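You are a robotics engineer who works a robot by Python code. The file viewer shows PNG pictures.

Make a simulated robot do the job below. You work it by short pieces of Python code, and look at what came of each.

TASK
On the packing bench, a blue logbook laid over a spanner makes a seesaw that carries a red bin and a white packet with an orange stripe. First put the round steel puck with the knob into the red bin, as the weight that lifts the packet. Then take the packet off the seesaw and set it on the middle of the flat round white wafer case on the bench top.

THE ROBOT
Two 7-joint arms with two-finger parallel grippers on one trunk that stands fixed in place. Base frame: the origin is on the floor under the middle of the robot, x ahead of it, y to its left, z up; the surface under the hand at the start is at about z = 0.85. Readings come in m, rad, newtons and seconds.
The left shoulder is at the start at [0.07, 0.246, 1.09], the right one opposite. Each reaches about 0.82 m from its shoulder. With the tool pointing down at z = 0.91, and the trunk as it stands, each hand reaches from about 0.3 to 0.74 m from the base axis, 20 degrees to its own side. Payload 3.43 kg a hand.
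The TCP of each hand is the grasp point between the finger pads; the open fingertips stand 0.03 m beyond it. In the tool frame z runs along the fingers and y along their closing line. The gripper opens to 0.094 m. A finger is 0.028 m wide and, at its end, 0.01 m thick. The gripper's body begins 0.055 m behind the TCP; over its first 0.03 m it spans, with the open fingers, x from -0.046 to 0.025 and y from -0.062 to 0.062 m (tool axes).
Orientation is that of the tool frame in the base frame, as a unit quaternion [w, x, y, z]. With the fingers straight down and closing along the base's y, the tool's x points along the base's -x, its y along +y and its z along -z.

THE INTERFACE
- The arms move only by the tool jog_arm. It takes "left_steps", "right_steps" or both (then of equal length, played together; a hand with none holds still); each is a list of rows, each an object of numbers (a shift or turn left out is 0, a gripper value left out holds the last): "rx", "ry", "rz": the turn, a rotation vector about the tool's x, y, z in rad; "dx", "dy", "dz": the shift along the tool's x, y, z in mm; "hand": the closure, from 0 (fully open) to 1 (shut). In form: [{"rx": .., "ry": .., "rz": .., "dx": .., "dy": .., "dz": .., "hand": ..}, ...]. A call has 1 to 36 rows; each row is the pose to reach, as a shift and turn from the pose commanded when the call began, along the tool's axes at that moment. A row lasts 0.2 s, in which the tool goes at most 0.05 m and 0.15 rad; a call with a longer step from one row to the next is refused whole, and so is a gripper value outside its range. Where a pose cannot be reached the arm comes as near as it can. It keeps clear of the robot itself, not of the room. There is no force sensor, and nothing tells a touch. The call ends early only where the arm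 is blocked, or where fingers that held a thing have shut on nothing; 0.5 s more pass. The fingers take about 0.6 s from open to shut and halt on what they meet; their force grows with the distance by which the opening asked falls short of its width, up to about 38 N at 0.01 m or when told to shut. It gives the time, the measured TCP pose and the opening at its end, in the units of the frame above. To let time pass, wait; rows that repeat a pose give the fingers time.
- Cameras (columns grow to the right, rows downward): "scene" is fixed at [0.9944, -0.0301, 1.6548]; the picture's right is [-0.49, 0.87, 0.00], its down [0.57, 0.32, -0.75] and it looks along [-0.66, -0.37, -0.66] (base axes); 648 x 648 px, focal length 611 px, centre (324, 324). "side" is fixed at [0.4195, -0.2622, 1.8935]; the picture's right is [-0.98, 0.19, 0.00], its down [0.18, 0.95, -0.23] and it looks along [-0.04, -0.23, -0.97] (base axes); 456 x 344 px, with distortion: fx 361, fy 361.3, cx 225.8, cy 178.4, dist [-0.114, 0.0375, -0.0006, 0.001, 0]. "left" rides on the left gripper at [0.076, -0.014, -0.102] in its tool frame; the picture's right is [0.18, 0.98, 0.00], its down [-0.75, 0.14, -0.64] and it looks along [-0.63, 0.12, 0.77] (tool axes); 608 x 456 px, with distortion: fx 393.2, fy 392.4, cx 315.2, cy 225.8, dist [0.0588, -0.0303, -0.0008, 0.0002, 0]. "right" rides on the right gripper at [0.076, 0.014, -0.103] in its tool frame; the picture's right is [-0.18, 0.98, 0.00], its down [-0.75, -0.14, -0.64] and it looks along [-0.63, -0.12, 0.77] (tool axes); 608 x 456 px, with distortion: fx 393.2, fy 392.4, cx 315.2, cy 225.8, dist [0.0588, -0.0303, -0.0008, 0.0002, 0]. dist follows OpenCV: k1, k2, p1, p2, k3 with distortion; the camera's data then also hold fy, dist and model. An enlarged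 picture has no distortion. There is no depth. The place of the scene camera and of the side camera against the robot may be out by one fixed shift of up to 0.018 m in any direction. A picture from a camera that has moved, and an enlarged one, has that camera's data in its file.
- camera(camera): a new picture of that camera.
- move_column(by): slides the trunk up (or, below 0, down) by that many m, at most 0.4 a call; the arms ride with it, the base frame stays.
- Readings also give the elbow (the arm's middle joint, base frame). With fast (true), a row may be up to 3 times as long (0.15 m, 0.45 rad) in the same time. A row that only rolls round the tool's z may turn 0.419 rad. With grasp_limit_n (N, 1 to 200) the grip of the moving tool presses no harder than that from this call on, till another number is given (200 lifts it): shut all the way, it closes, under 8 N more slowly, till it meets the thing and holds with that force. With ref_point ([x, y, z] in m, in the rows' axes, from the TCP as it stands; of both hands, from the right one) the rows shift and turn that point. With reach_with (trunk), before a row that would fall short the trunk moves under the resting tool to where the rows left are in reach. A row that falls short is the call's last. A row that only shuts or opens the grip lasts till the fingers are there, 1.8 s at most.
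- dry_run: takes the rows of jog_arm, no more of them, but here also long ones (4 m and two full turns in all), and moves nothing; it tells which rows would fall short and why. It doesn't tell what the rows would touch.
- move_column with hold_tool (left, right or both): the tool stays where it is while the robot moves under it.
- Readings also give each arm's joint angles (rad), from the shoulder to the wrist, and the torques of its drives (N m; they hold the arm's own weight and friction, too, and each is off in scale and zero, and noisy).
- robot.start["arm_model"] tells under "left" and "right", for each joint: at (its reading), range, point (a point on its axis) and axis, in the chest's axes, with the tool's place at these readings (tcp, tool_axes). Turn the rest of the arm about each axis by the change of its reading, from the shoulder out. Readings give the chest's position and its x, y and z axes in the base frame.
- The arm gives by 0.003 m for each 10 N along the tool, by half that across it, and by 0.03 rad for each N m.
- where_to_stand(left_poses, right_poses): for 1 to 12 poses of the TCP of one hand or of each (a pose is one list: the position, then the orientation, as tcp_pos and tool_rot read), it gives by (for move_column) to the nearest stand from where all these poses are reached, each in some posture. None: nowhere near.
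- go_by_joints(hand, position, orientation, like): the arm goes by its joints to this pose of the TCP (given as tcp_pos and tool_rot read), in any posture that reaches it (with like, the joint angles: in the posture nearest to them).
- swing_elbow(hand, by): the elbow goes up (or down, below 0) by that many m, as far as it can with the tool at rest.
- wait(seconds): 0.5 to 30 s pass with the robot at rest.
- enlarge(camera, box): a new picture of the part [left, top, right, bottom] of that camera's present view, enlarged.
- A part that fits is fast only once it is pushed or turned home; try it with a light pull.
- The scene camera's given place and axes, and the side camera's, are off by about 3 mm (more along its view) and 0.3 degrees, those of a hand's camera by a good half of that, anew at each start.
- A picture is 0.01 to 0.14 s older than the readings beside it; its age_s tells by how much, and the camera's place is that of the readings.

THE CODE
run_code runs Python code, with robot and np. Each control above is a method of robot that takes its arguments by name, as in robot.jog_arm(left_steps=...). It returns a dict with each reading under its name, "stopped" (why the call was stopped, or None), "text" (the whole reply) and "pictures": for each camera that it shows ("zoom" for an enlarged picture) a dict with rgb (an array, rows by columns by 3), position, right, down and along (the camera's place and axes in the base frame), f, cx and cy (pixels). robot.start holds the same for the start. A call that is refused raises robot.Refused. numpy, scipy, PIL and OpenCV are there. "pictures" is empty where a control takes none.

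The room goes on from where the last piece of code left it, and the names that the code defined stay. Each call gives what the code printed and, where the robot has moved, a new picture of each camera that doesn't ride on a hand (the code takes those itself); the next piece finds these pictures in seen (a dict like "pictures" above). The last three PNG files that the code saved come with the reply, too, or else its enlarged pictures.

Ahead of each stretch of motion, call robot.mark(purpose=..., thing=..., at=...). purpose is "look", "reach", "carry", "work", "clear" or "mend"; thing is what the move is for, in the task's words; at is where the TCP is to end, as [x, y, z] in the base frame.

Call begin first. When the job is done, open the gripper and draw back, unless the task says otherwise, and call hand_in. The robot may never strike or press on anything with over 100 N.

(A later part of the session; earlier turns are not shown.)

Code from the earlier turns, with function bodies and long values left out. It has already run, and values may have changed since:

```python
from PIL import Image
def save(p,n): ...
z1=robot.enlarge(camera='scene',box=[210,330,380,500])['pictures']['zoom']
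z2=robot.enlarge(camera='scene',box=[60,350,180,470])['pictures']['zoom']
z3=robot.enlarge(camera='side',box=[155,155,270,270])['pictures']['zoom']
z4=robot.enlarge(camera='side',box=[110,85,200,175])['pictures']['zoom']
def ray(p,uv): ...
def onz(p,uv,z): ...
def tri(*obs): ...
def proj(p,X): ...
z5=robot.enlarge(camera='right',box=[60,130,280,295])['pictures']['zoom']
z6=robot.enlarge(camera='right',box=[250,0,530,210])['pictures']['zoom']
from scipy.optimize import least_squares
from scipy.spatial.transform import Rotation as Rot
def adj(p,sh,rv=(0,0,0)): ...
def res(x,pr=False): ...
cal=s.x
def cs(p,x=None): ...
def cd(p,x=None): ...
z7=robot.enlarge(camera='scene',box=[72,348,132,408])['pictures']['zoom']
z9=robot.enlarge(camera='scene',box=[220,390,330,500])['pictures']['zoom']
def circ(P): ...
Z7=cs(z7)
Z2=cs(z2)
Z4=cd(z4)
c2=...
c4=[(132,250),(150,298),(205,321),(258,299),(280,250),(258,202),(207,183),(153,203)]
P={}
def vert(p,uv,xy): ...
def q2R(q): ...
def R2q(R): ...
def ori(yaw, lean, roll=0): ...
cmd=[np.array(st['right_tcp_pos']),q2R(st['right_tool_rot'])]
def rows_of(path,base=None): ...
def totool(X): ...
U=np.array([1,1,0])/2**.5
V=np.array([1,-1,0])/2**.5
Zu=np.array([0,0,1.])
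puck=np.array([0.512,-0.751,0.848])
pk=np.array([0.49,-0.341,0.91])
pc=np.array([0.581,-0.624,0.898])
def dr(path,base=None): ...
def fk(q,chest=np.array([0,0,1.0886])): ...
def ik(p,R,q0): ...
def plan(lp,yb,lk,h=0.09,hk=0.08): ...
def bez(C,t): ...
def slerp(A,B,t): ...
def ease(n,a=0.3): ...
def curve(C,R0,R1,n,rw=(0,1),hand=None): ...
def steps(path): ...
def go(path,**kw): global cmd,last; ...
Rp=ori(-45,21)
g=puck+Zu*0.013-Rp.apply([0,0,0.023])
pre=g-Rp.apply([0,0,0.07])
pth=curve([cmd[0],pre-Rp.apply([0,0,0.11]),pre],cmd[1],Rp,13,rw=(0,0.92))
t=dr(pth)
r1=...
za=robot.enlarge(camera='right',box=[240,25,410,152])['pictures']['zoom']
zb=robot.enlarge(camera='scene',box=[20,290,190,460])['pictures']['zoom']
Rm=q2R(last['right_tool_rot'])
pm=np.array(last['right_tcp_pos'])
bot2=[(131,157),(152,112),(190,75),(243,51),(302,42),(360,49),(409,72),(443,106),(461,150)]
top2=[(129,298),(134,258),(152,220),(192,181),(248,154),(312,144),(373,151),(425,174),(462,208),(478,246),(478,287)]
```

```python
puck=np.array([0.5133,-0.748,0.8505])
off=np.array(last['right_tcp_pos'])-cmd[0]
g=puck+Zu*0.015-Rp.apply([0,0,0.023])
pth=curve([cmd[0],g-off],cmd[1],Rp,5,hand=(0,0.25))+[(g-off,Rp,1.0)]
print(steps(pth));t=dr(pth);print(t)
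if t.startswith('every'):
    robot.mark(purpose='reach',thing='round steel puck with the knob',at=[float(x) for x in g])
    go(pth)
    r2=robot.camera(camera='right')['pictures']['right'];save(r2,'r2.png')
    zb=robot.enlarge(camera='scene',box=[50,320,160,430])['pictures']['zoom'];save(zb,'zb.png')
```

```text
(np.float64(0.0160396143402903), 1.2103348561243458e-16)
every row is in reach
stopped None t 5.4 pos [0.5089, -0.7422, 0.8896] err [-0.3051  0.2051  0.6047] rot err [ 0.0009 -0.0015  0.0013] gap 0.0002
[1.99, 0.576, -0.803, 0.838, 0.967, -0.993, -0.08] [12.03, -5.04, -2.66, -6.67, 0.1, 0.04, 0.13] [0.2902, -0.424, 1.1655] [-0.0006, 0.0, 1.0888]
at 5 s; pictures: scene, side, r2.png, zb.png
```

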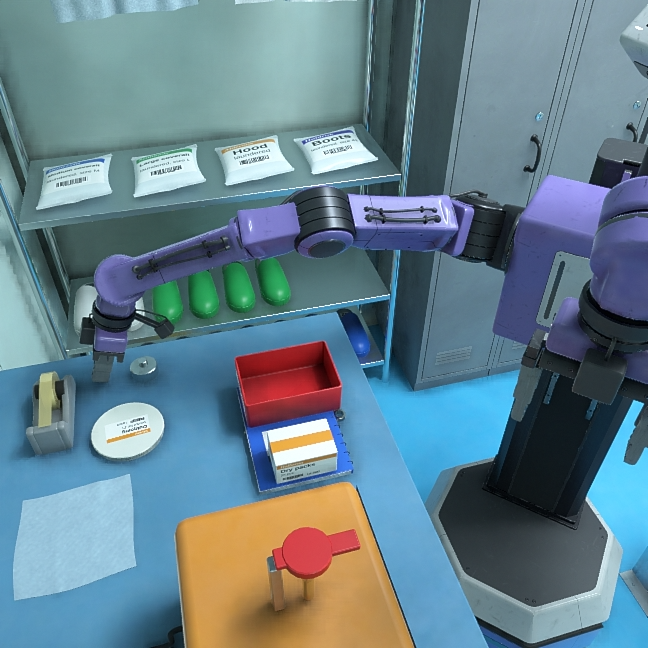

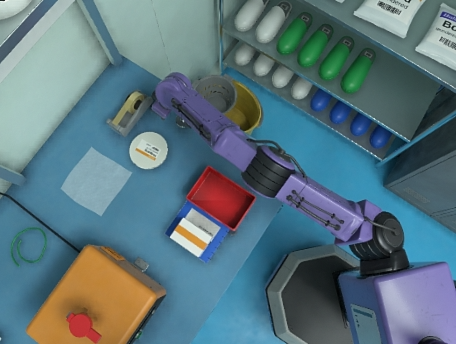

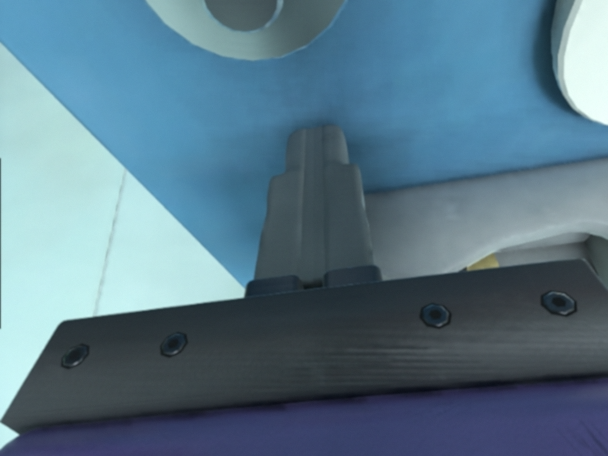

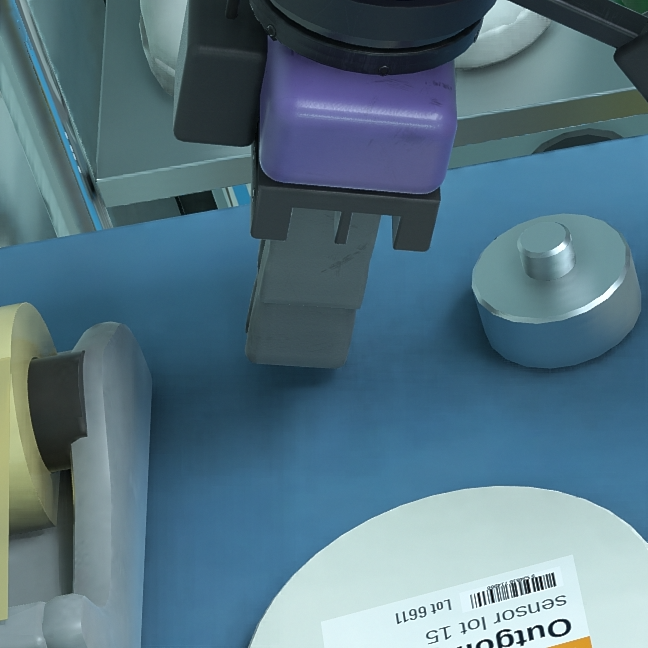

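```python
print(last['text'])
zc=robot.enlarge(camera='scene',box=[113,338,173,398])['pictures']['zoom'];save(zc,'zc.png')
zd=robot.enlarge(camera='side',box=[110,85,200,175])['pictures']['zoom'];save(zd,'zd.png')
a=robot.start['pictures']['scene']['rgb'].astype(int);b=seen['scene']['rgb'].astype(int)
Image.fromarray(np.clip(np.abs(a-b)*4,0,255).astype(np.uint8)[320:520,0:400]).resize((1200,600)).save('diff.png')
```

```text
time: 5.4
left_tcp_pos: [0.5353, -0.0011, 1.2198]
left_tool_rot: [-0.001, 0.0, 1.0, 0.0]
left_finger_gap: 0.094
left_joint angles: [2.447, -0.258, 0.581, 0.557, 0.696, -2.377, 1.442]
left_joint torques: [16.1, 4.23, -0.01, -7.3, 0.07, 0.2, -0.11]
left_elbow: [0.2656, 0.1559, 1.2847]
right_tcp_pos: [0.5089, -0.7422, 0.8896]
right_tool_rot: [0.169, 0.376, 0.909, -0.069]
right_finger_gap: 0.0002
right_joint angles: [1.99, 0.576, -0.803, 0.838, 0.967, -0.993, -0.08]
right_joint torques: [12.03, -5.04, -2.66, -6.67, 0.1, 0.04, 0.13]
right_elbow: [0.2902, -0.424, 1.1655]
right joints allow a turn about the tool's z of: [3.142, -3.142]
trunk travel left (down, up): [-0.67, 0.17]
chest position: [-0.0006, 0.0, 1.0888]
chest axes: [[1.0, 0.0, -0.0001], [0.0, 1.0, 0.0003], [0.0001, -0.0003, 1.0]]
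at 5 s; pictures: zc.png, zd.png, diff.png
```

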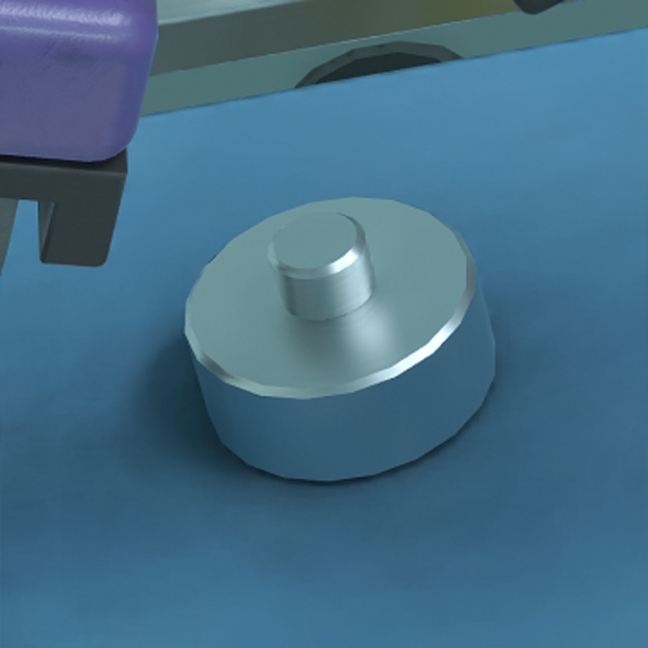

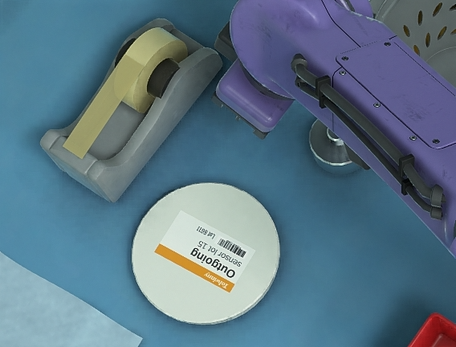

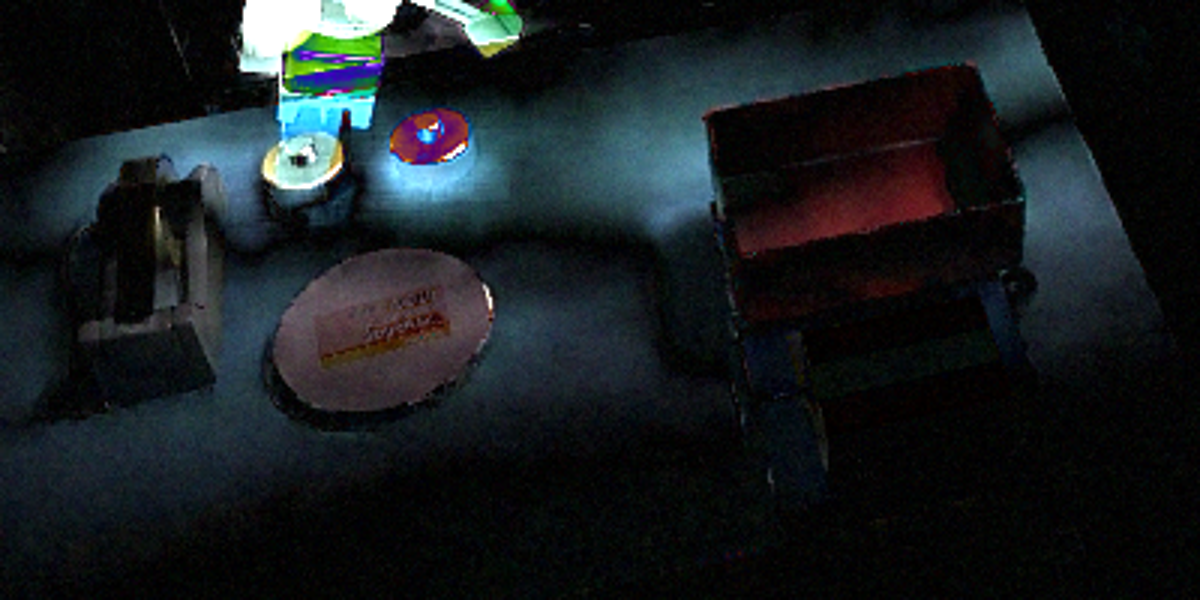

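```python
cal2=cal.copy();cal2[:3]+=np.array([0.0012,0.003,0.0035])
ZC=cs(zc,cal2)
print('old',onz(cs(z7,cal2),(297,219),0.8837),'new',onz(ZC,(315,240),0.8837))
bt=[(222,445),(250,466),(290,479),(333,481),(378,473),(420,457),(457,433),(482,404),(495,372)]
for z in(0.852,0.85,0.848):print(z,circ([onz(ZC,u,z) for u in bt]))
tp=[(147,0),(165,24),(190,44),(220,56),(250,60),(280,57),(306,45),(330,26),(346,2)]
for z in (0.874,0.872,0.870):print(z,circ([onz(r2,u,z) for u in tp]))
puck=np.r_[onz(ZC,(315,240),0.8837)[:2],0.8505]
print(puck@U,puck@V)
for lp in (0,4,8,12):
    Rq=ori(-45,lp);g=puck+Zu*0.012-Rq.apply([0,0,0.023])
    Rb=ori(45,lp);pb=U*-0.032+V*0.578+Zu*0.879-Rb.apply([0,0,0.023]);Rk=ori(-45,9,5)
    path=[(g,Rq),(g+Zu*0.1-V*0.02,Rq),(pb+Zu*0.09,Rb),(pb,Rb),(pb+Zu*0.09,Rb),(pk+Zu*0.08,Rk),(pk,Rk),(pk+Zu*0.06,Rk),(pc+Zu*0.06,ori(-45,9)),(pc,ori(-45,9))]
    print(lp,robot.where_to_stand(right_poses=[list(map(float,g))+R2q(Rq)])['text'],dr(path)[:150],ik(g,Rq,np.array(last['right_joint angles']))[0])
print(Rk.as_matrix())
```

```text
old [ 0.5136 -0.7483  0.8837] new [ 0.46   -0.6958  0.8837]
0.852 (array([ 0.461 , -0.6947]), np.float64(0.0244), np.float64(0.0001))
0.85 (array([ 0.4597, -0.6964]), np.float64(0.0245), np.float64(0.0001))
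0.848 (array([ 0.4584, -0.698 ]), np.float64(0.0245), np.float64(0.0001))
0.874 (array([ 0.4597, -0.6959]), np.float64(0.0225), np.float64(0.0003))
0.872 (array([ 0.4601, -0.6968]), np.float64(0.0231), np.float64(0.0003))
0.87 (array([ 0.4605, -0.6978]), np.float64(0.0236), np.float64(0.0003))
-0.16673941017888916 0.8173062955558978
0 by: 0.0 every row is in reach [ 2.0155  0.5877 -0.7917  0.8279  0.9439 -1.4374  0.1508]
4 by: 0.0 every row is in reach [ 2.0725  0.5343 -0.8275  0.965   0.9331 -1.2869  0.0481]
8 by: 0.0 every row is in reach [ 2.1178  0.4901 -0.8501  1.0815  0.9335 -1.1486 -0.0489]
12 by: 0.0 every row is in reach [ 2.1575  0.4543 -0.862   1.184   0.9413 -1.0173 -0.1452]
[[-0.6888  0.7044  0.1715]
 [ 0.708   0.7044 -0.0497]
 [-0.1558  0.0872 -0.9839]]
at 5 s; pictures: scene, side
```

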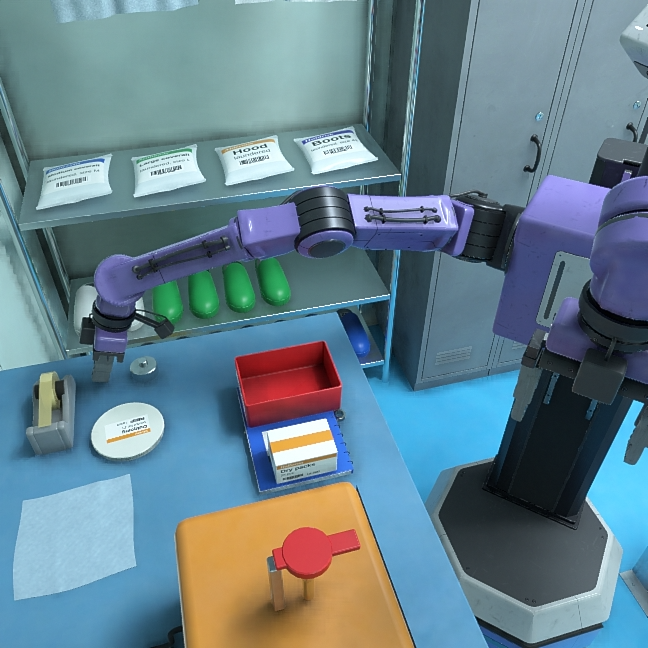

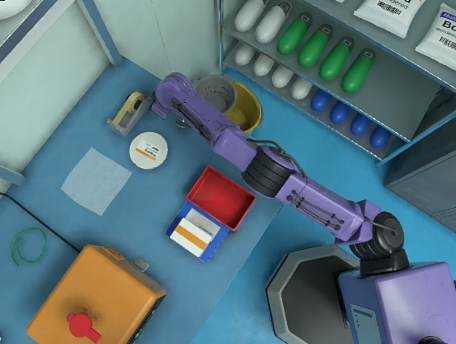

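```python
Rq=ori(-45,2)
g=puck+Zu*0.0112-Rq.apply([0,0,0.023])
pth=curve([cmd[0],cmd[0]+Zu*0.04-V*0.015,g+Zu*0.045,g],cmd[1],Rq,8,rw=(0.1,0.92))
pth=[(p,R,0.15) for p,R,_ in pth]
print(steps(pth));t=dr(pth);print(t)
if t.startswith('every'):
    robot.mark(purpose='mend',thing='round steel puck with the knob',at=[float(x) for x in g])
    go(pth)
    r3=robot.camera(camera='right')['pictures']['right'];save(r3,'r3.png')
    zb=robot.enlarge(camera='scene',box=[90,310,200,420])['pictures']['zoom'];save(zb,'zb.png')
    print(proj(r3,np.r_[puck[:2],0.8837]))
```

```text
(np.float64(0.01621654497257824), 0.06413213138008289)
every row is in reach
stopped None t 7.5 pos [0.4591, -0.6966, 0.8826] err [-0.3527 -1.3422 -2.086 ] rot err [-0.0002 -0.004   0.0014] gap 0.0799
[2.035, 0.559, -0.822, 0.899, 0.96, -1.36, 0.086] [11.15, -5.27, -2.39, -6.46, 0.06, -0.05, 0.08] [0.2885, -0.4174, 1.1756] [-0.0005, 0.0001, 1.0887]
[[320.1352 208.9496]]
at 7 s; pictures: scene, side, r3.png, zb.png
```

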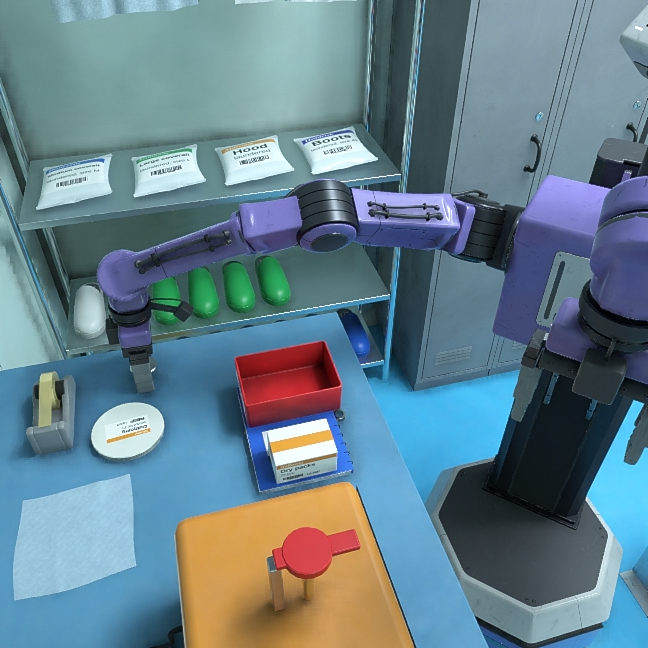

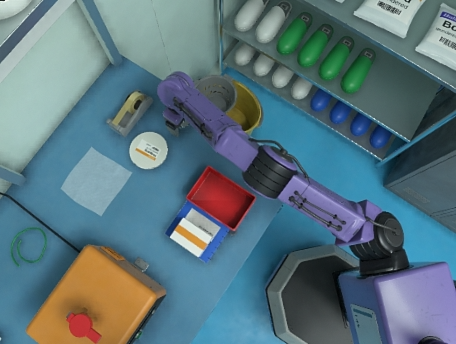

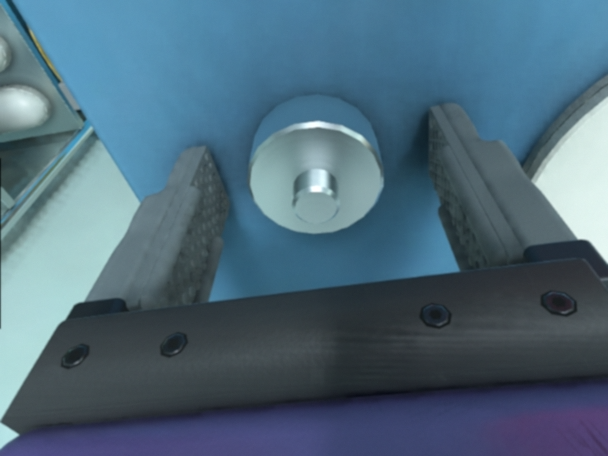

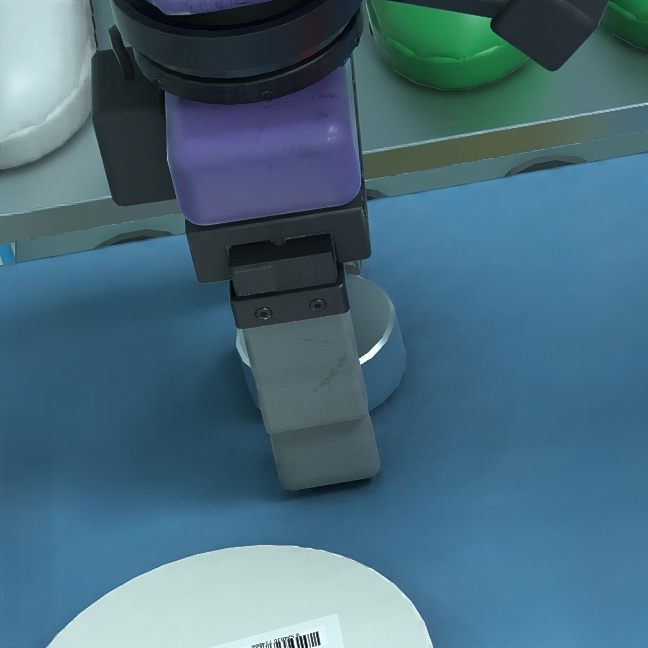

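```python
robot.mark(purpose='mend',thing='round steel puck with the knob',at=[float(x) for x in g])
go([(cmd[0],cmd[1],1.0)],grasp_limit_n=25)
r4=robot.camera(camera='right')['pictures']['right'];save(r4,'r4.png')
grasp_pos=np.array(last['right_tcp_pos']);grasp_R=q2R(last['right_tool_rot'])
Z1=cs(z1,cal2);Z3=cd(z3,cal2)
for n,a,b in [('A',(97,105),(218,34)),('B',(437,42),(358,125)),('C',(502,212),(295,226)),('D',(139,289),(151,128)),('p1',(218,385),(140,187)),('p2',(443,338),(227,247)),('p3',(485,466),(187,306)),('p4',(251,519),(100,247)),('ring',(494,319),(289,229))]:
    P[n],e=tri((Z1,a),(Z3,b));print(n,P[n],round(P[n]@U,4),round(P[n]@V,4))
for n,x in [('spanner end',onz(cs(z9,cal2),(148,247),0.858)),('book far',onz(Z1,(102,219),0.875)),('floor far edge',onz(Z1,(270,160),0.879))]:print(n,x,x@U,x@V)
```

```text
stopped None t 9.1 pos [0.459, -0.6966, 0.8823] err [-0.4527 -1.3422 -2.386 ] rot err [ 0.005  -0.0018  0.0014] gap 0.0474
[2.033, 0.56, -0.819, 0.894, 0.96, -1.365, 0.091] [11.31, -5.18, -2.4, -6.5, 0.11, -0.07, 0.14] [0.287, -0.419, 1.1763] [-0.0006, 0.0002, 1.0887]
A [ 0.4107 -0.5164  0.9348] -0.0748 0.6556
B [ 0.2997 -0.4056  0.9353] -0.0748 0.4987
C [ 0.3749 -0.3287  0.9307] 0.0327 0.4975
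D [ 0.4871 -0.4412  0.9287] 0.0324 0.6564
p1 [ 0.5065 -0.3904  0.9181] 0.0821 0.6342
p2 [ 0.4384 -0.3226  0.9167] 0.0819 0.5381
p3 [ 0.4835 -0.2781  0.9113] 0.1453 0.5385
p4 [ 0.552  -0.3446  0.9133] 0.1467 0.6339
ring [ 0.3776 -0.3314  0.862 ] 0.0327 0.5013
spanner end [ 0.4874 -0.451   0.858 ] 0.02573624073988449 0.6634817088943814
book far [ 0.4238 -0.5118  0.875 ] -0.06221447158095709 0.6615200209182788
floor far edge [ 0.3566 -0.4626  0.879 ] -0.07494966370197867 0.579222295269421
at 9 s; pictures: scene, side, r4.png
```

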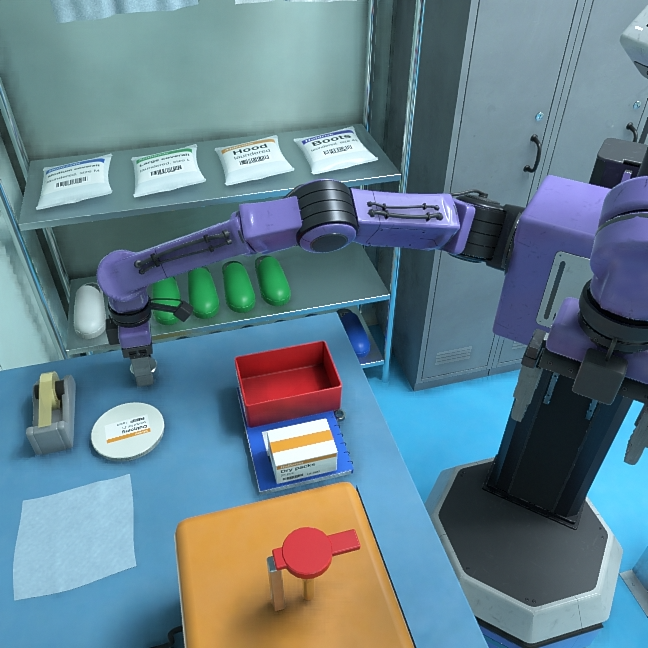

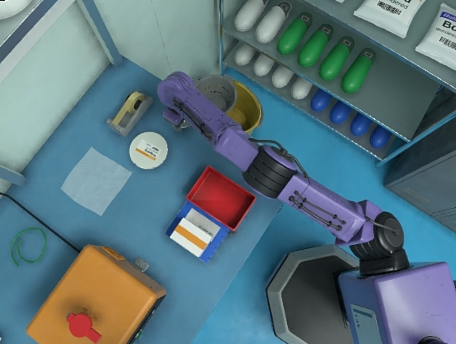

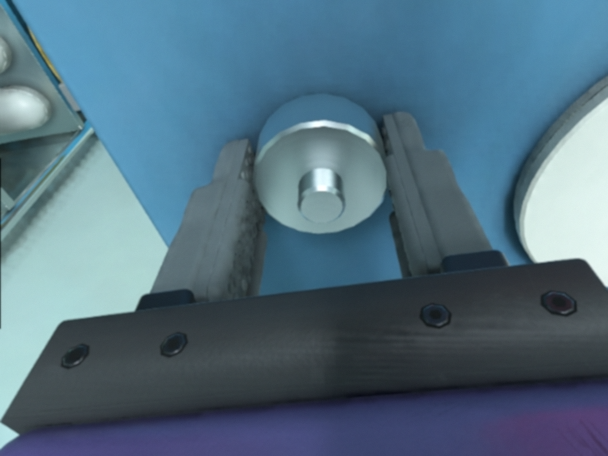

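```python
puck_t=grasp_R.inv().apply(np.array([0.4597,-0.6966,0.8505])-grasp_pos);puck_t[1]=0;print(puck_t)
Rb=ori(45,2);Rb2=ori(45,6.5)
spot=U*-0.033+V*0.582
end=spot+Zu*0.866-Rb2.apply(puck_t)
over=spot+Zu*0.948-Rb.apply(puck_t)
pth=curve([cmd[0],cmd[0]+Zu*0.13,over+Zu*0.06+V*0.02,over],cmd[1],Rb,16,rw=(0.05,0.98))
for p,R,_ in pth:print(round(p@U,3),round(p@V,3),round(p[2]-0.032,3))
print(steps(pth));t=dr(pth+[(end,Rb2)]);print(t)
if t.startswith('every') and steps(pth)[1]<0.15:
    robot.mark(purpose='carry',thing='round steel puck with the knob',at=[float(x) for x in end])
    go(pth)
    r5=robot.camera(camera='right')['pictures']['right'];save(r5,'r5.png')
    ze=robot.enlarge(camera='scene',box=[210,330,380,500])['pictures']['zoom'];save(ze,'ze.png')
    print({n:proj(r5,P[n])[0].round() for n in P})
```

```text
[0.0005 0.     0.0318]
-0.167 0.816 0.857
-0.166 0.815 0.87
-0.163 0.81 0.889
-0.156 0.8 0.91
-0.147 0.784 0.93
-0.135 0.765 0.945
-0.122 0.744 0.958
-0.109 0.722 0.967
-0.096 0.699 0.973
-0.082 0.676 0.977
-0.068 0.652 0.979
-0.055 0.629 0.977
-0.044 0.607 0.971
-0.036 0.592 0.962
-0.034 0.584 0.952
-0.034 0.582 0.948
(np.float64(0.02725895747606175), 0.1346868525797627)
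every row is in reach
stopped None t 12.9 pos [0.3889, -0.4364, 0.9782] err [ 1.1    -1.1277 -1.6008] rot err [ 0.0031 -0.0006 -0.0013] gap 0.0474
[2.831, -0.045, -0.635, 2.049, 0.609, -1.038, -1.321] [8.4, -4.01, -1.45, -6.65, 0.09, -0.11, -0.01] [0.179, -0.2531, 1.3599] [-0.0004, -0.0001, 1.0889]
{'A': array([92., 69.]), 'B': array([555., -28.]), 'C': array([505., 219.]), 'D': array([205., 258.]), 'p1': array([269., 293.]), 'p2': array([418., 272.]), 'p3': array([417., 322.]), 'p4': array([292., 340.]), 'ring': array([459., 149.])}
at 13 s; pictures: scene, side, r5.png, ze.png
```

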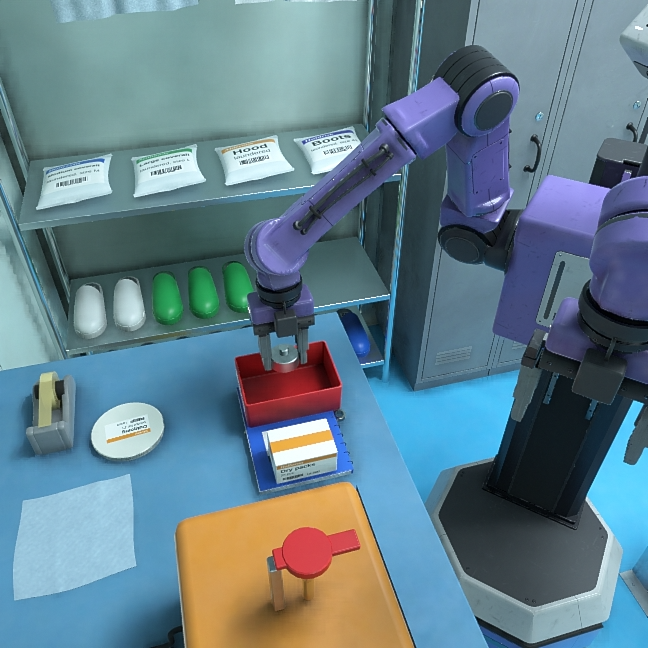

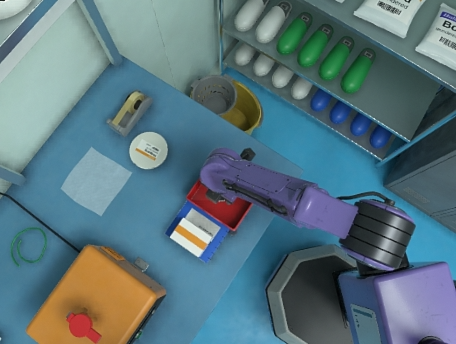

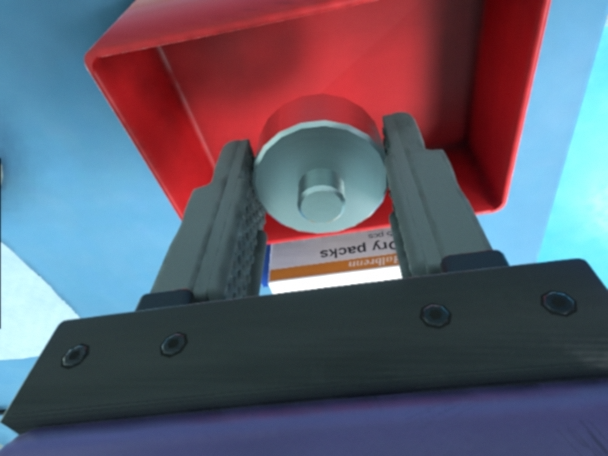

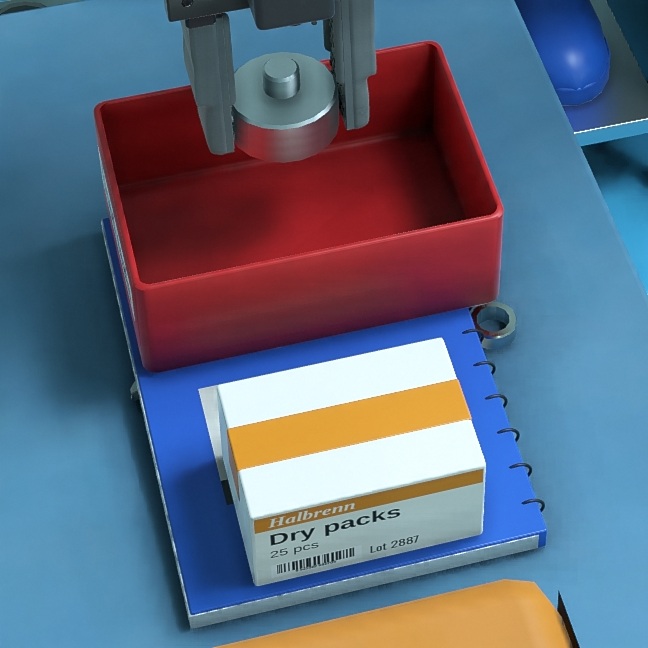

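```python
Rm=q2R(last['right_tool_rot']);pm=np.array(last['right_tcp_pos'])
kn_now=pm+Rm.apply(puck_t)+Zu*0.0332
print(proj(cs(ze,cal2),kn_now),'seen (281,67)',proj(r5,kn_now),'seen (321,206)')
F={
'knob':[('s',z7,(297,219)),('d',z4,(261,83)),('h',z5,(119,158)),('h',za,(312,363))],
'knob2':[('s',zc,(315,240)),('h',r3,(315,207))],
'knob3':[('s',ze,(281,67)),('h',r5,(321,206))],
'A':[('s',z1,(97,105)),('d',z3,(218,34)),('h',z6,(20,190)),('h',r5,(88,59))],
'B':[('s',z1,(437,42)),('d',z3,(358,125))],
'C':[('s',z1,(502,212)),('d',z3,(295,226)),('h',r5,(503,207))],
'D':[('s',z1,(139,289)),('d',z3,(151,128)),('h',z6,(226,314))],
'p1':[('s',z1,(218,385)),('d',z3,(140,187)),('h',z6,(335,320)),('h',r5,(269,283))],
'p3':[('s',z1,(485,466)),('d',z3,(187,306)),('h',z6,(583,232))],
'p4':[('s',z1,(251,519)),('d',z3,(100,247)),('h',z6,(428,379))],
'lab1':[('s',z2,(254,505)),('d',z4,(154,251)),('h',z5,(458,275))],
'lab2':[('s',z2,(491,439)),('d',z4,(229,293)),('h',z5,(511,176))],
'bk1':[('s',z1,(189,613)),('d',z3,(83,236)),('h',z6,(372,366))],
'bk2':[('s',z1,(546,531)),('d',z3,(209,324)),('h',z6,(592,146))],
'floorA':[('h',z6,(49,146)),('h',r5,(150,32))],
}
del F['floorA']
def ch(p,x):
    M=np.array([p['right'],p['down'],p['along']]).T
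    return adj(p,M@x[15:18],M@x[18:21])
CF={'s':cs,'d':cd,'h':ch}
def res2(x,pr=False):
    out=[]
    for n,f in F.items():
        obs=[(CF[k](p,x),uv) for k,p,uv in f];X,e=tri(*obs)
        if pr:print(n,X,'u %.4f v %.4f'%(X@U,X@V),e)
        for p,uv in obs:
            o,d=ray(p,uv);out+=list((np.eye(3)-np.outer(d,d))@(X-o)/0.0008)
    out+=list(x[:3]/0.012)+list(x[3:6]/0.003)+list(x[6:9]/0.004)+list(x[9:12]/0.003)+list(x[12:15]/0.004)+list(x[15:18]/0.0017)+list(x[18:21]/0.003)
    return np.array(out)
s=least_squares(res2,cal2);cal3=s.x;print(cal3.reshape(-1,3));res2(cal3,True);print(kn_now)
```

```text
[[270.8001  65.1325]] seen (281,67) [[312.3975 207.4475]] seen (321,206)
[[-0.005   0.0109  0.0083]
 [-0.0008 -0.0004 -0.0006]
 [ 0.001   0.0005  0.0016]
 [ 0.0005  0.0011  0.0012]
 [ 0.0016  0.0013  0.    ]
 [-0.002   0.0003 -0.0004]
 [-0.0028 -0.0002 -0.0018]]
knob [ 0.5133 -0.7516  0.8817] u -0.1685 v 0.8945 [0.2, 0.2, 0.9, 0.7]
knob2 [ 0.4587 -0.7006  0.8801] u -0.1710 v 0.8198 [0.2, 0.2]
knob3 [ 0.3893 -0.4346  0.979 ] u -0.0320 v 0.5826 [0.2, 0.2]
A [ 0.4104 -0.5205  0.9333] u -0.0779 v 0.6583 [0.5, 1.2, 0.7, 0.3]
B [ 0.2986 -0.4101  0.9323] u -0.0789 v 0.5011 [1.0, 1.0]
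C [ 0.3735 -0.3333  0.9272] u 0.0284 v 0.4997 [0.9, 0.9, 0.1]
D [ 0.4861 -0.4454  0.9262] u 0.0288 v 0.6587 [0.2, 0.3, 0.2]
p1 [ 0.5052 -0.3947  0.9146] u 0.0781 v 0.6363 [0.3, 0.8, 0.3, 0.8]
p3 [ 0.483  -0.2823  0.9097] u 0.1419 v 0.5411 [0.4, 1.0, 0.8]
p4 [ 0.5508 -0.3489  0.9102] u 0.1427 v 0.6362 [0.1, 0.1, 0.0]
lab1 [ 0.6212 -0.6337  0.8619] u -0.0088 v 0.8873 [0.2, 0.3, 0.2]
lab2 [ 0.5669 -0.5885  0.8618] u -0.0153 v 0.8170 [0.2, 0.6, 0.6]
bk1 [ 0.5718 -0.3674  0.8602] u 0.1445 v 0.6641 [0.4, 0.3, 0.3]
bk2 [ 0.4668 -0.2625  0.8599] u 0.1444 v 0.5157 [0.6, 1.4, 0.8]
[ 0.3893 -0.4359  0.9796]
at 13 s; pictures: none, as the robot has not moved
```

```python
spot=U*-0.0365+V*0.583
end=spot+Zu*0.867-Rb2.apply(puck_t);print(end)
p0,R0=cmd
fr=[0.07,0.25,0.48,0.68,0.81,0.885,0.94,0.98,1.0]
pth=[(p0+(end-p0)*f,slerp(R0,Rb2,(i+1)/len(fr)),None) for i,f in enumerate(fr)]
t=dr(pth);print(t)
if t.startswith('every'):
    robot.mark(purpose='carry',thing='round steel puck with the knob',at=[float(x) for x in end])
    go(pth)
    r6=robot.camera(camera='right')['pictures']['right'];save(r6,'r6.png')
    zf=robot.enlarge(camera='scene',box=[210,330,380,500])['pictures']['zoom'];save(zf,'zf.png')
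    zg=robot.enlarge(camera='side',box=[155,155,270,270])['pictures']['zoom'];save(zg,'zg.png')
```

```text
[ 0.3843 -0.4402  0.8987]
every row is in reach
stopped None t 15.1 pos [0.3837, -0.4411, 0.9017] err [-0.5691 -0.8826  3.0418] rot err [-0.0031  0.0038  0.0002] gap 0.0474
[2.726, 0.133, -0.613, 2.094, 0.602, -0.759, -1.525] [6.65, -3.36, -0.76, -3.93, 0.1, -0.14, 0.06] [0.2038, -0.3032, 1.3406] [-0.0009, 0.0008, 1.0911]
at 15 s; pictures: scene, side, r6.png, zf.png, zg.png
```

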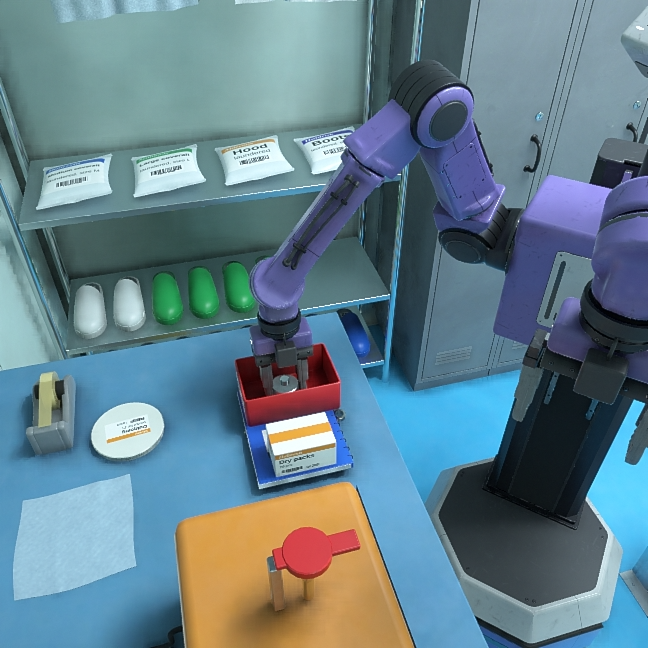

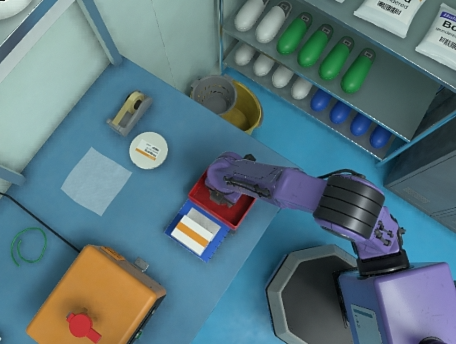

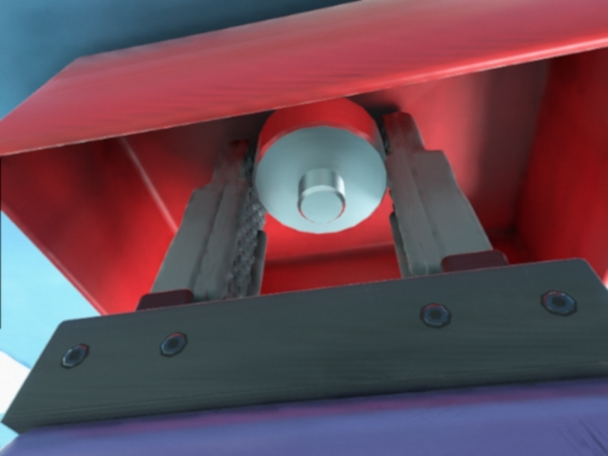

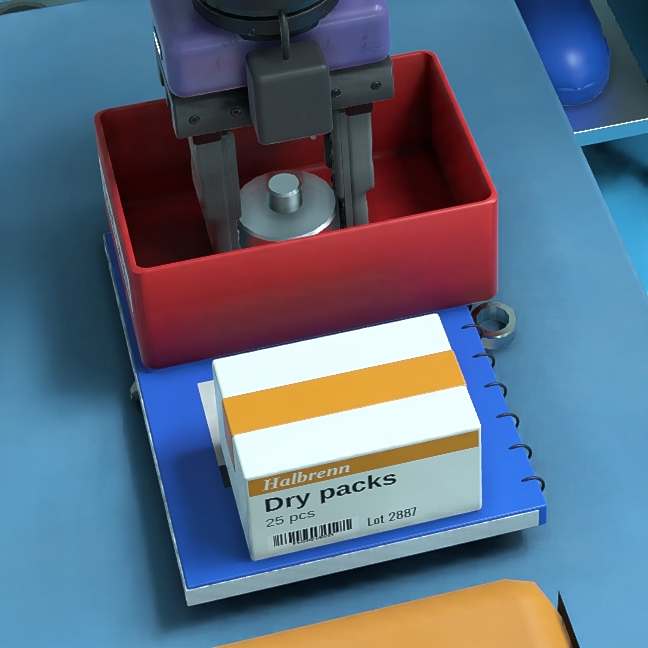

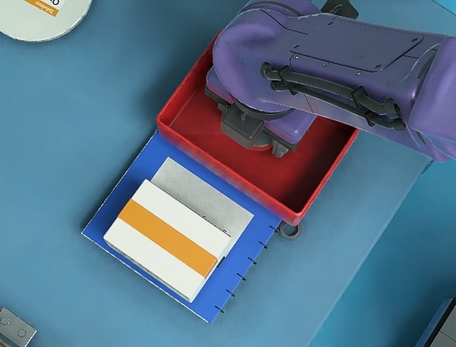

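```python
ZF=cs(zf,cal3);ZG=cd(zg,cal3);Q={}
for n,a,b in [('p1',(213,361),(147,179)),('p2',(438,313),(233,239)),('p3',(481,427),(192,298)),('p4',(245,480),(104,238)),('bk1',(186,589),(81,232)),('bk2',(546,508),(209,322)),('D',(135,270),(156,121)),('C',(497,196),(298,218))]:
    Q[n],e=tri((ZF,a),(ZG,b));print(n,Q[n],'u %.4f v %.4f'%(Q[n]@U,Q[n]@V),e)
ptop=np.mean([Q[k] for k in('p1','p2','p3','p4')],0);print(ptop)
print('case',circ([onz(cs(z2,cal3),u,0.8618) for u in c2]),circ([onz(cd(z4,cal3),u,0.8618) for u in c4]))
for lk in (6,8,10,12,14):
    Rk=ori(-45,lk,3.5);Rc=ori(-45,lk)
    pk=ptop-Zu*0.024-Rk.apply([0,0,0.014]);pc=np.array([0.581,-0.625,0.8618+0.025])-Rc.apply([0,0,0.014])
    path=[(cmd[0]+Zu*0.08,Rb),(pk+Zu*0.075,Rk),(pk,Rk),(pk+Zu*0.05,Rk),(pc+Zu*0.05,Rc),(pc,Rc),(pc-Rc.apply([0,0,0.1]),Rc)]
    print(lk,robot.where_to_stand(right_poses=[list(map(float,pc))+R2q(Rc)])['text'],dr(path)[:150],ik(pc,Rc,np.array([2.03,0.39,-0.63,0.88,0.74,-1.1,0.29])))
```

```text
p1 [ 0.4979 -0.401   0.9184] u 0.0685 v 0.6357 [0.2, 0.2]
p2 [ 0.4306 -0.3329  0.9193] u 0.0691 v 0.5398 [0.7, 0.7]
p3 [ 0.4757 -0.2881  0.9221] u 0.1327 v 0.5401 [0.4, 0.4]
p4 [ 0.5443 -0.355   0.9233] u 0.1339 v 0.6358 [0.2, 0.2]
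bk1 [ 0.5709 -0.3692  0.8746] u 0.1426 v 0.6648 [0.4, 0.4]
bk2 [ 0.4663 -0.2639  0.8745] u 0.1431 v 0.5164 [1.2, 1.2]
D [ 0.4803 -0.4509  0.929 ] u 0.0208 v 0.6584 [0.5, 0.5]
C [ 0.3695 -0.3388  0.931 ] u 0.0217 v 0.5008 [0.2, 0.2]
[ 0.4871 -0.3442  0.9208]
case (array([ 0.582 , -0.6249]), np.float64(0.0585), np.float64(0.0005)) (array([ 0.5806, -0.6263]), np.float64(0.0585), np.float64(0.0009))
6 by: None every row is in reach (array([ 1.9011,  0.4916, -0.5544,  0.5802,  0.798 , -1.4429,  0.4677]), np.float64(0.06978511254195131))
8 by: None every row is in reach (array([ 1.9498,  0.4589, -0.582 ,  0.6821,  0.7747, -1.3439,  0.4131]), np.float64(0.03828052059465317))
10 by: None every row is in reach (array([ 1.9876,  0.4303, -0.6034,  0.7663,  0.758 , -1.2555,  0.3657]), np.float64(0.019969430064854746))
12 by: 0.0 every row is in reach (array([ 2.0186,  0.4044, -0.6206,  0.8395,  0.7456, -1.1735,  0.3223]), np.float64(0.0073808742886854))
14 by: 0.0 every row is in reach (array([ 2.0448,  0.3807, -0.6342,  0.9051,  0.7362, -1.0958,  0.2815]), np.float64(0.0021925073341274434))
at 15 s; pictures: scene, side
```

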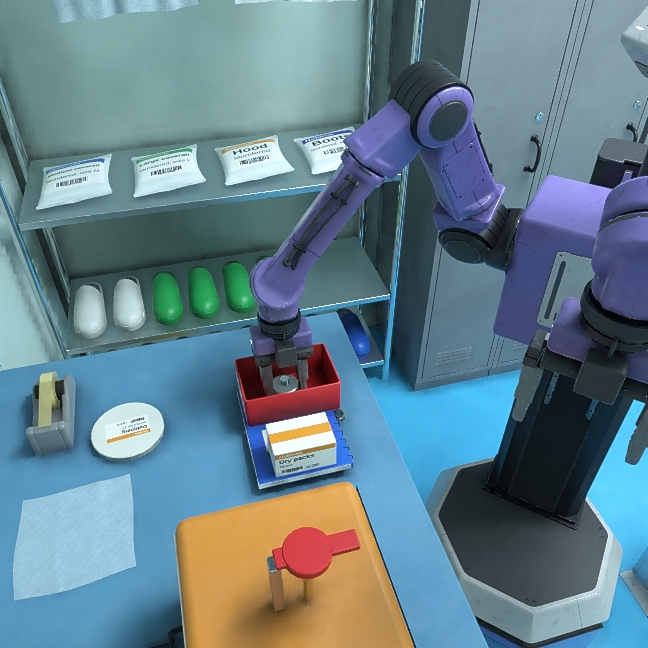

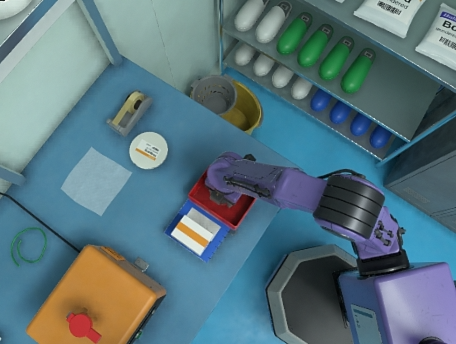

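```python
Rk=ori(-45,12,3.5);Rc=ori(-45,12)
nk=Rot.from_rotvec(V*np.radians(3.5)).apply(Zu);print(nk@U)
pk=ptop-nk*0.022-Rk.apply([0,0,0.014]);prek=pk-Rk.apply([0,0,0.072])
p0,R0=cmd
up=p0+Zu*0.083
clear=[(p0,R0,0.25)]+curve([p0,up],R0,R0,5)
reach=curve([up,up+Zu*0.02+U*0.03,prek+Zu*0.02-U*0.02,prek],R0,Rk,15,hand=(0.25,0.08))
t=dr(clear+reach+[(pk,Rk)]);print(t)
if t.startswith('every'):
    robot.mark(purpose='clear',thing='round steel puck with the knob',at=[float(x) for x in up])
    go(clear)
    print(steps(reach))
    if last['stopped'] is None and steps(reach)[1]<0.15:
        robot.mark(purpose='reach',thing='white packet with an orange stripe',at=[float(x) for x in pk])
        go(reach)
    r7=robot.camera(camera='right')['pictures']['right'];save(r7,'r7.png')
    zh=robot.enlarge(camera='scene',box=[210,330,380,500])['pictures']['zoom'];save(zh,'zh.png')
    print({n:proj(ch(r7,cal3),Q[n])[0].round() for n in Q})
```

```text
-0.06104853953485685
every row is in reach
stopped None t 17.2 pos [0.3828, -0.4422, 0.9792] err [-1.4691 -1.9826 -2.4582] rot err [ 0.0007 -0.0054 -0.    ] gap 0.0707
[2.862, -0.003, -0.674, 2.065, 0.658, -1.026, -1.412] [7.05, -4.84, -1.22, -6.39, 0.19, -0.26, 0.08] [0.1721, -0.2655, 1.3613] [0.0003, -0.0003, 1.0895]
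(np.float64(0.01214376593424971), 0.13410859559143457)
stopped None t 21.0 pos [0.4701, -0.3346, 0.9818] err [-1.6976 -0.3372 -0.9868] rot err [ 0.0024 -0.0052 -0.0034] gap 0.0856
[2.817, -0.267, -0.347, 2.039, 0.675, -0.815, 0.452] [9.58, 0.13, -2.08, -5.86, 0.02, 0.1, 0.13] [0.1854, -0.1774, 1.3485] [0.0001, -0.0001, 1.0899]
{'p1': array([277., 206.]), 'p2': array([211.,  41.]), 'p3': array([384.,   4.]), 'p4': array([394., 190.]), 'bk1': array([392., 164.]), 'bk2': array([ 383., -126.]), 'D': array([210., 259.]), 'C': array([-10., -37.])}
at 21 s; pictures: scene, side, r7.png, zh.png
```

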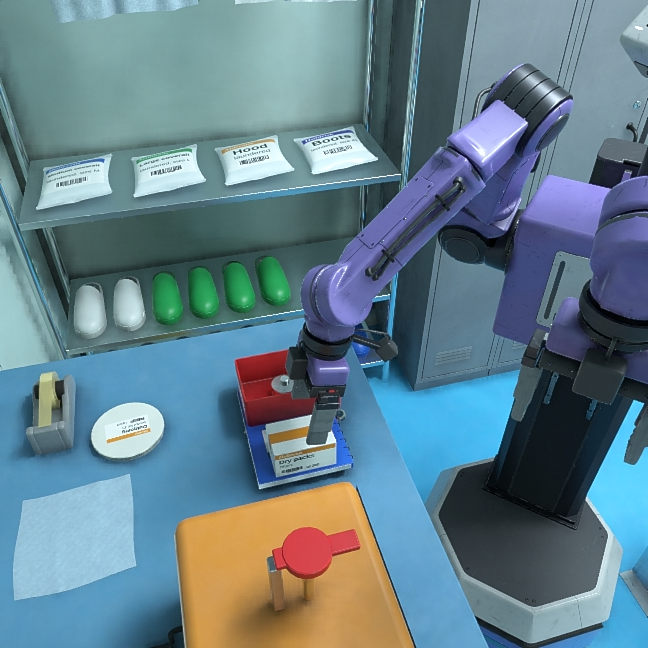

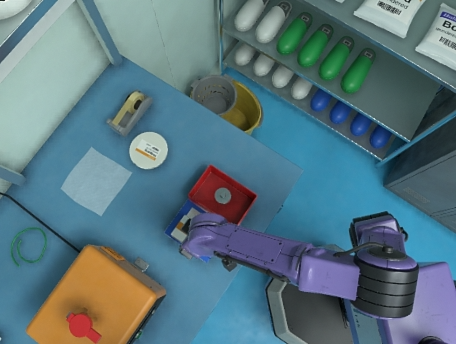

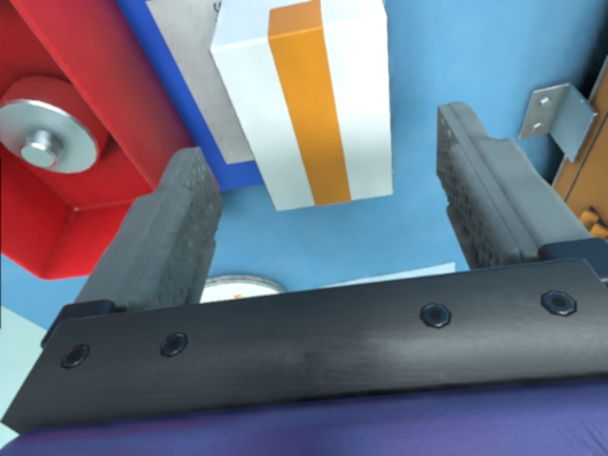

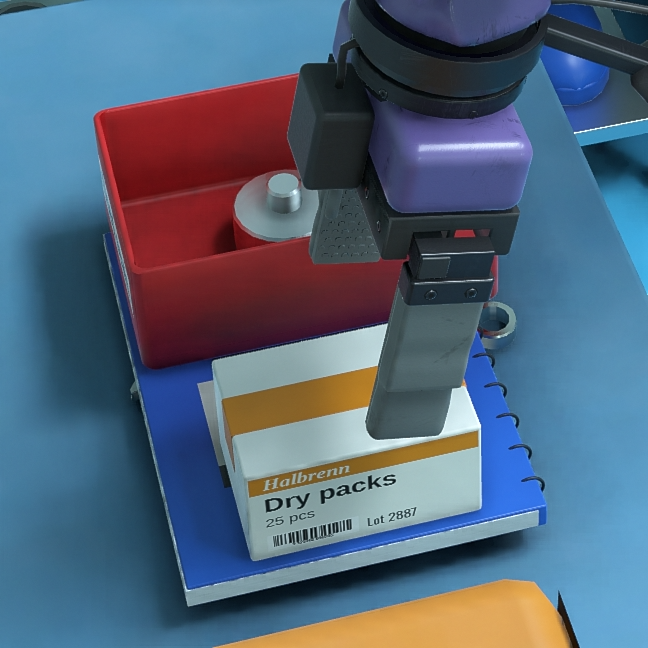

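```python
tgt=pk+np.array([0.001,0.0,0.001])
pth=curve([cmd[0],tgt],cmd[1],Rk,5)
t=dr(pth);print(t)
if t.startswith('every'):
    robot.mark(purpose='reach',thing='white packet with an orange stripe',at=[float(x) for x in pk])
    go(pth)
    r8=robot.camera(camera='right')['pictures']['right'];save(r8,'r8.png')
    px=proj(ch(r8,cal3),[ptop+V*a for a in(-0.02,0,0.02,0.04)]).round().astype(int)
    cols=[r8['rgb'][v,u].astype(int) for u,v in px];print(px,cols)
    if all(c[0]-c[2]>50 for c in cols[:3]) and last['stopped'] is None:
        go([(cmd[0],cmd[1],1.0)],grasp_limit_n=16)
        r9=robot.camera(camera='right')['pictures']['right'];save(r9,'r9.png')
    zi=robot.enlarge(camera='scene',box=[210,330,380,500])['pictures']['zoom'];save(zi,'zi.png')
```

```text
every row is in reach
stopped None t 22.5 pos [0.4867, -0.3428, 0.9135] err [ 0.2771 -0.9922  0.0085] rot err [ 0.0014 -0.0026 -0.0037] gap 0.0856
[2.63, -0.183, -0.328, 2.005, 0.66, -0.611, 0.36] [10.06, -0.41, -1.93, -5.47, 0.07, 0.1, 0.02] [0.2361, -0.2013, 1.3253] [0.0002, -0.0001, 1.0899]
[[313 182]
 [325 225]
 [334 258]
 [341 285]] [array([179, 123,  44]), array([104,  79,  44]), array([104,  82,  49]), array([93, 82, 69])]
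stopped None t 23.9 pos [0.4872, -0.3431, 0.9133] err [ 0.7771 -1.2922 -0.1915] rot err [ 0.0014 -0.0026 -0.0037] gap 0.0694
[2.628, -0.183, -0.328, 2.004, 0.658, -0.611, 0.36] [10.91, -1.0, -2.23, -5.89, 0.05, 0.0, 0.11] [0.2361, -0.2013, 1.3253] [0.0004, -0.0001, 1.0898]
at 24 s; pictures: scene, side, r8.png, r9.png, zi.png
```

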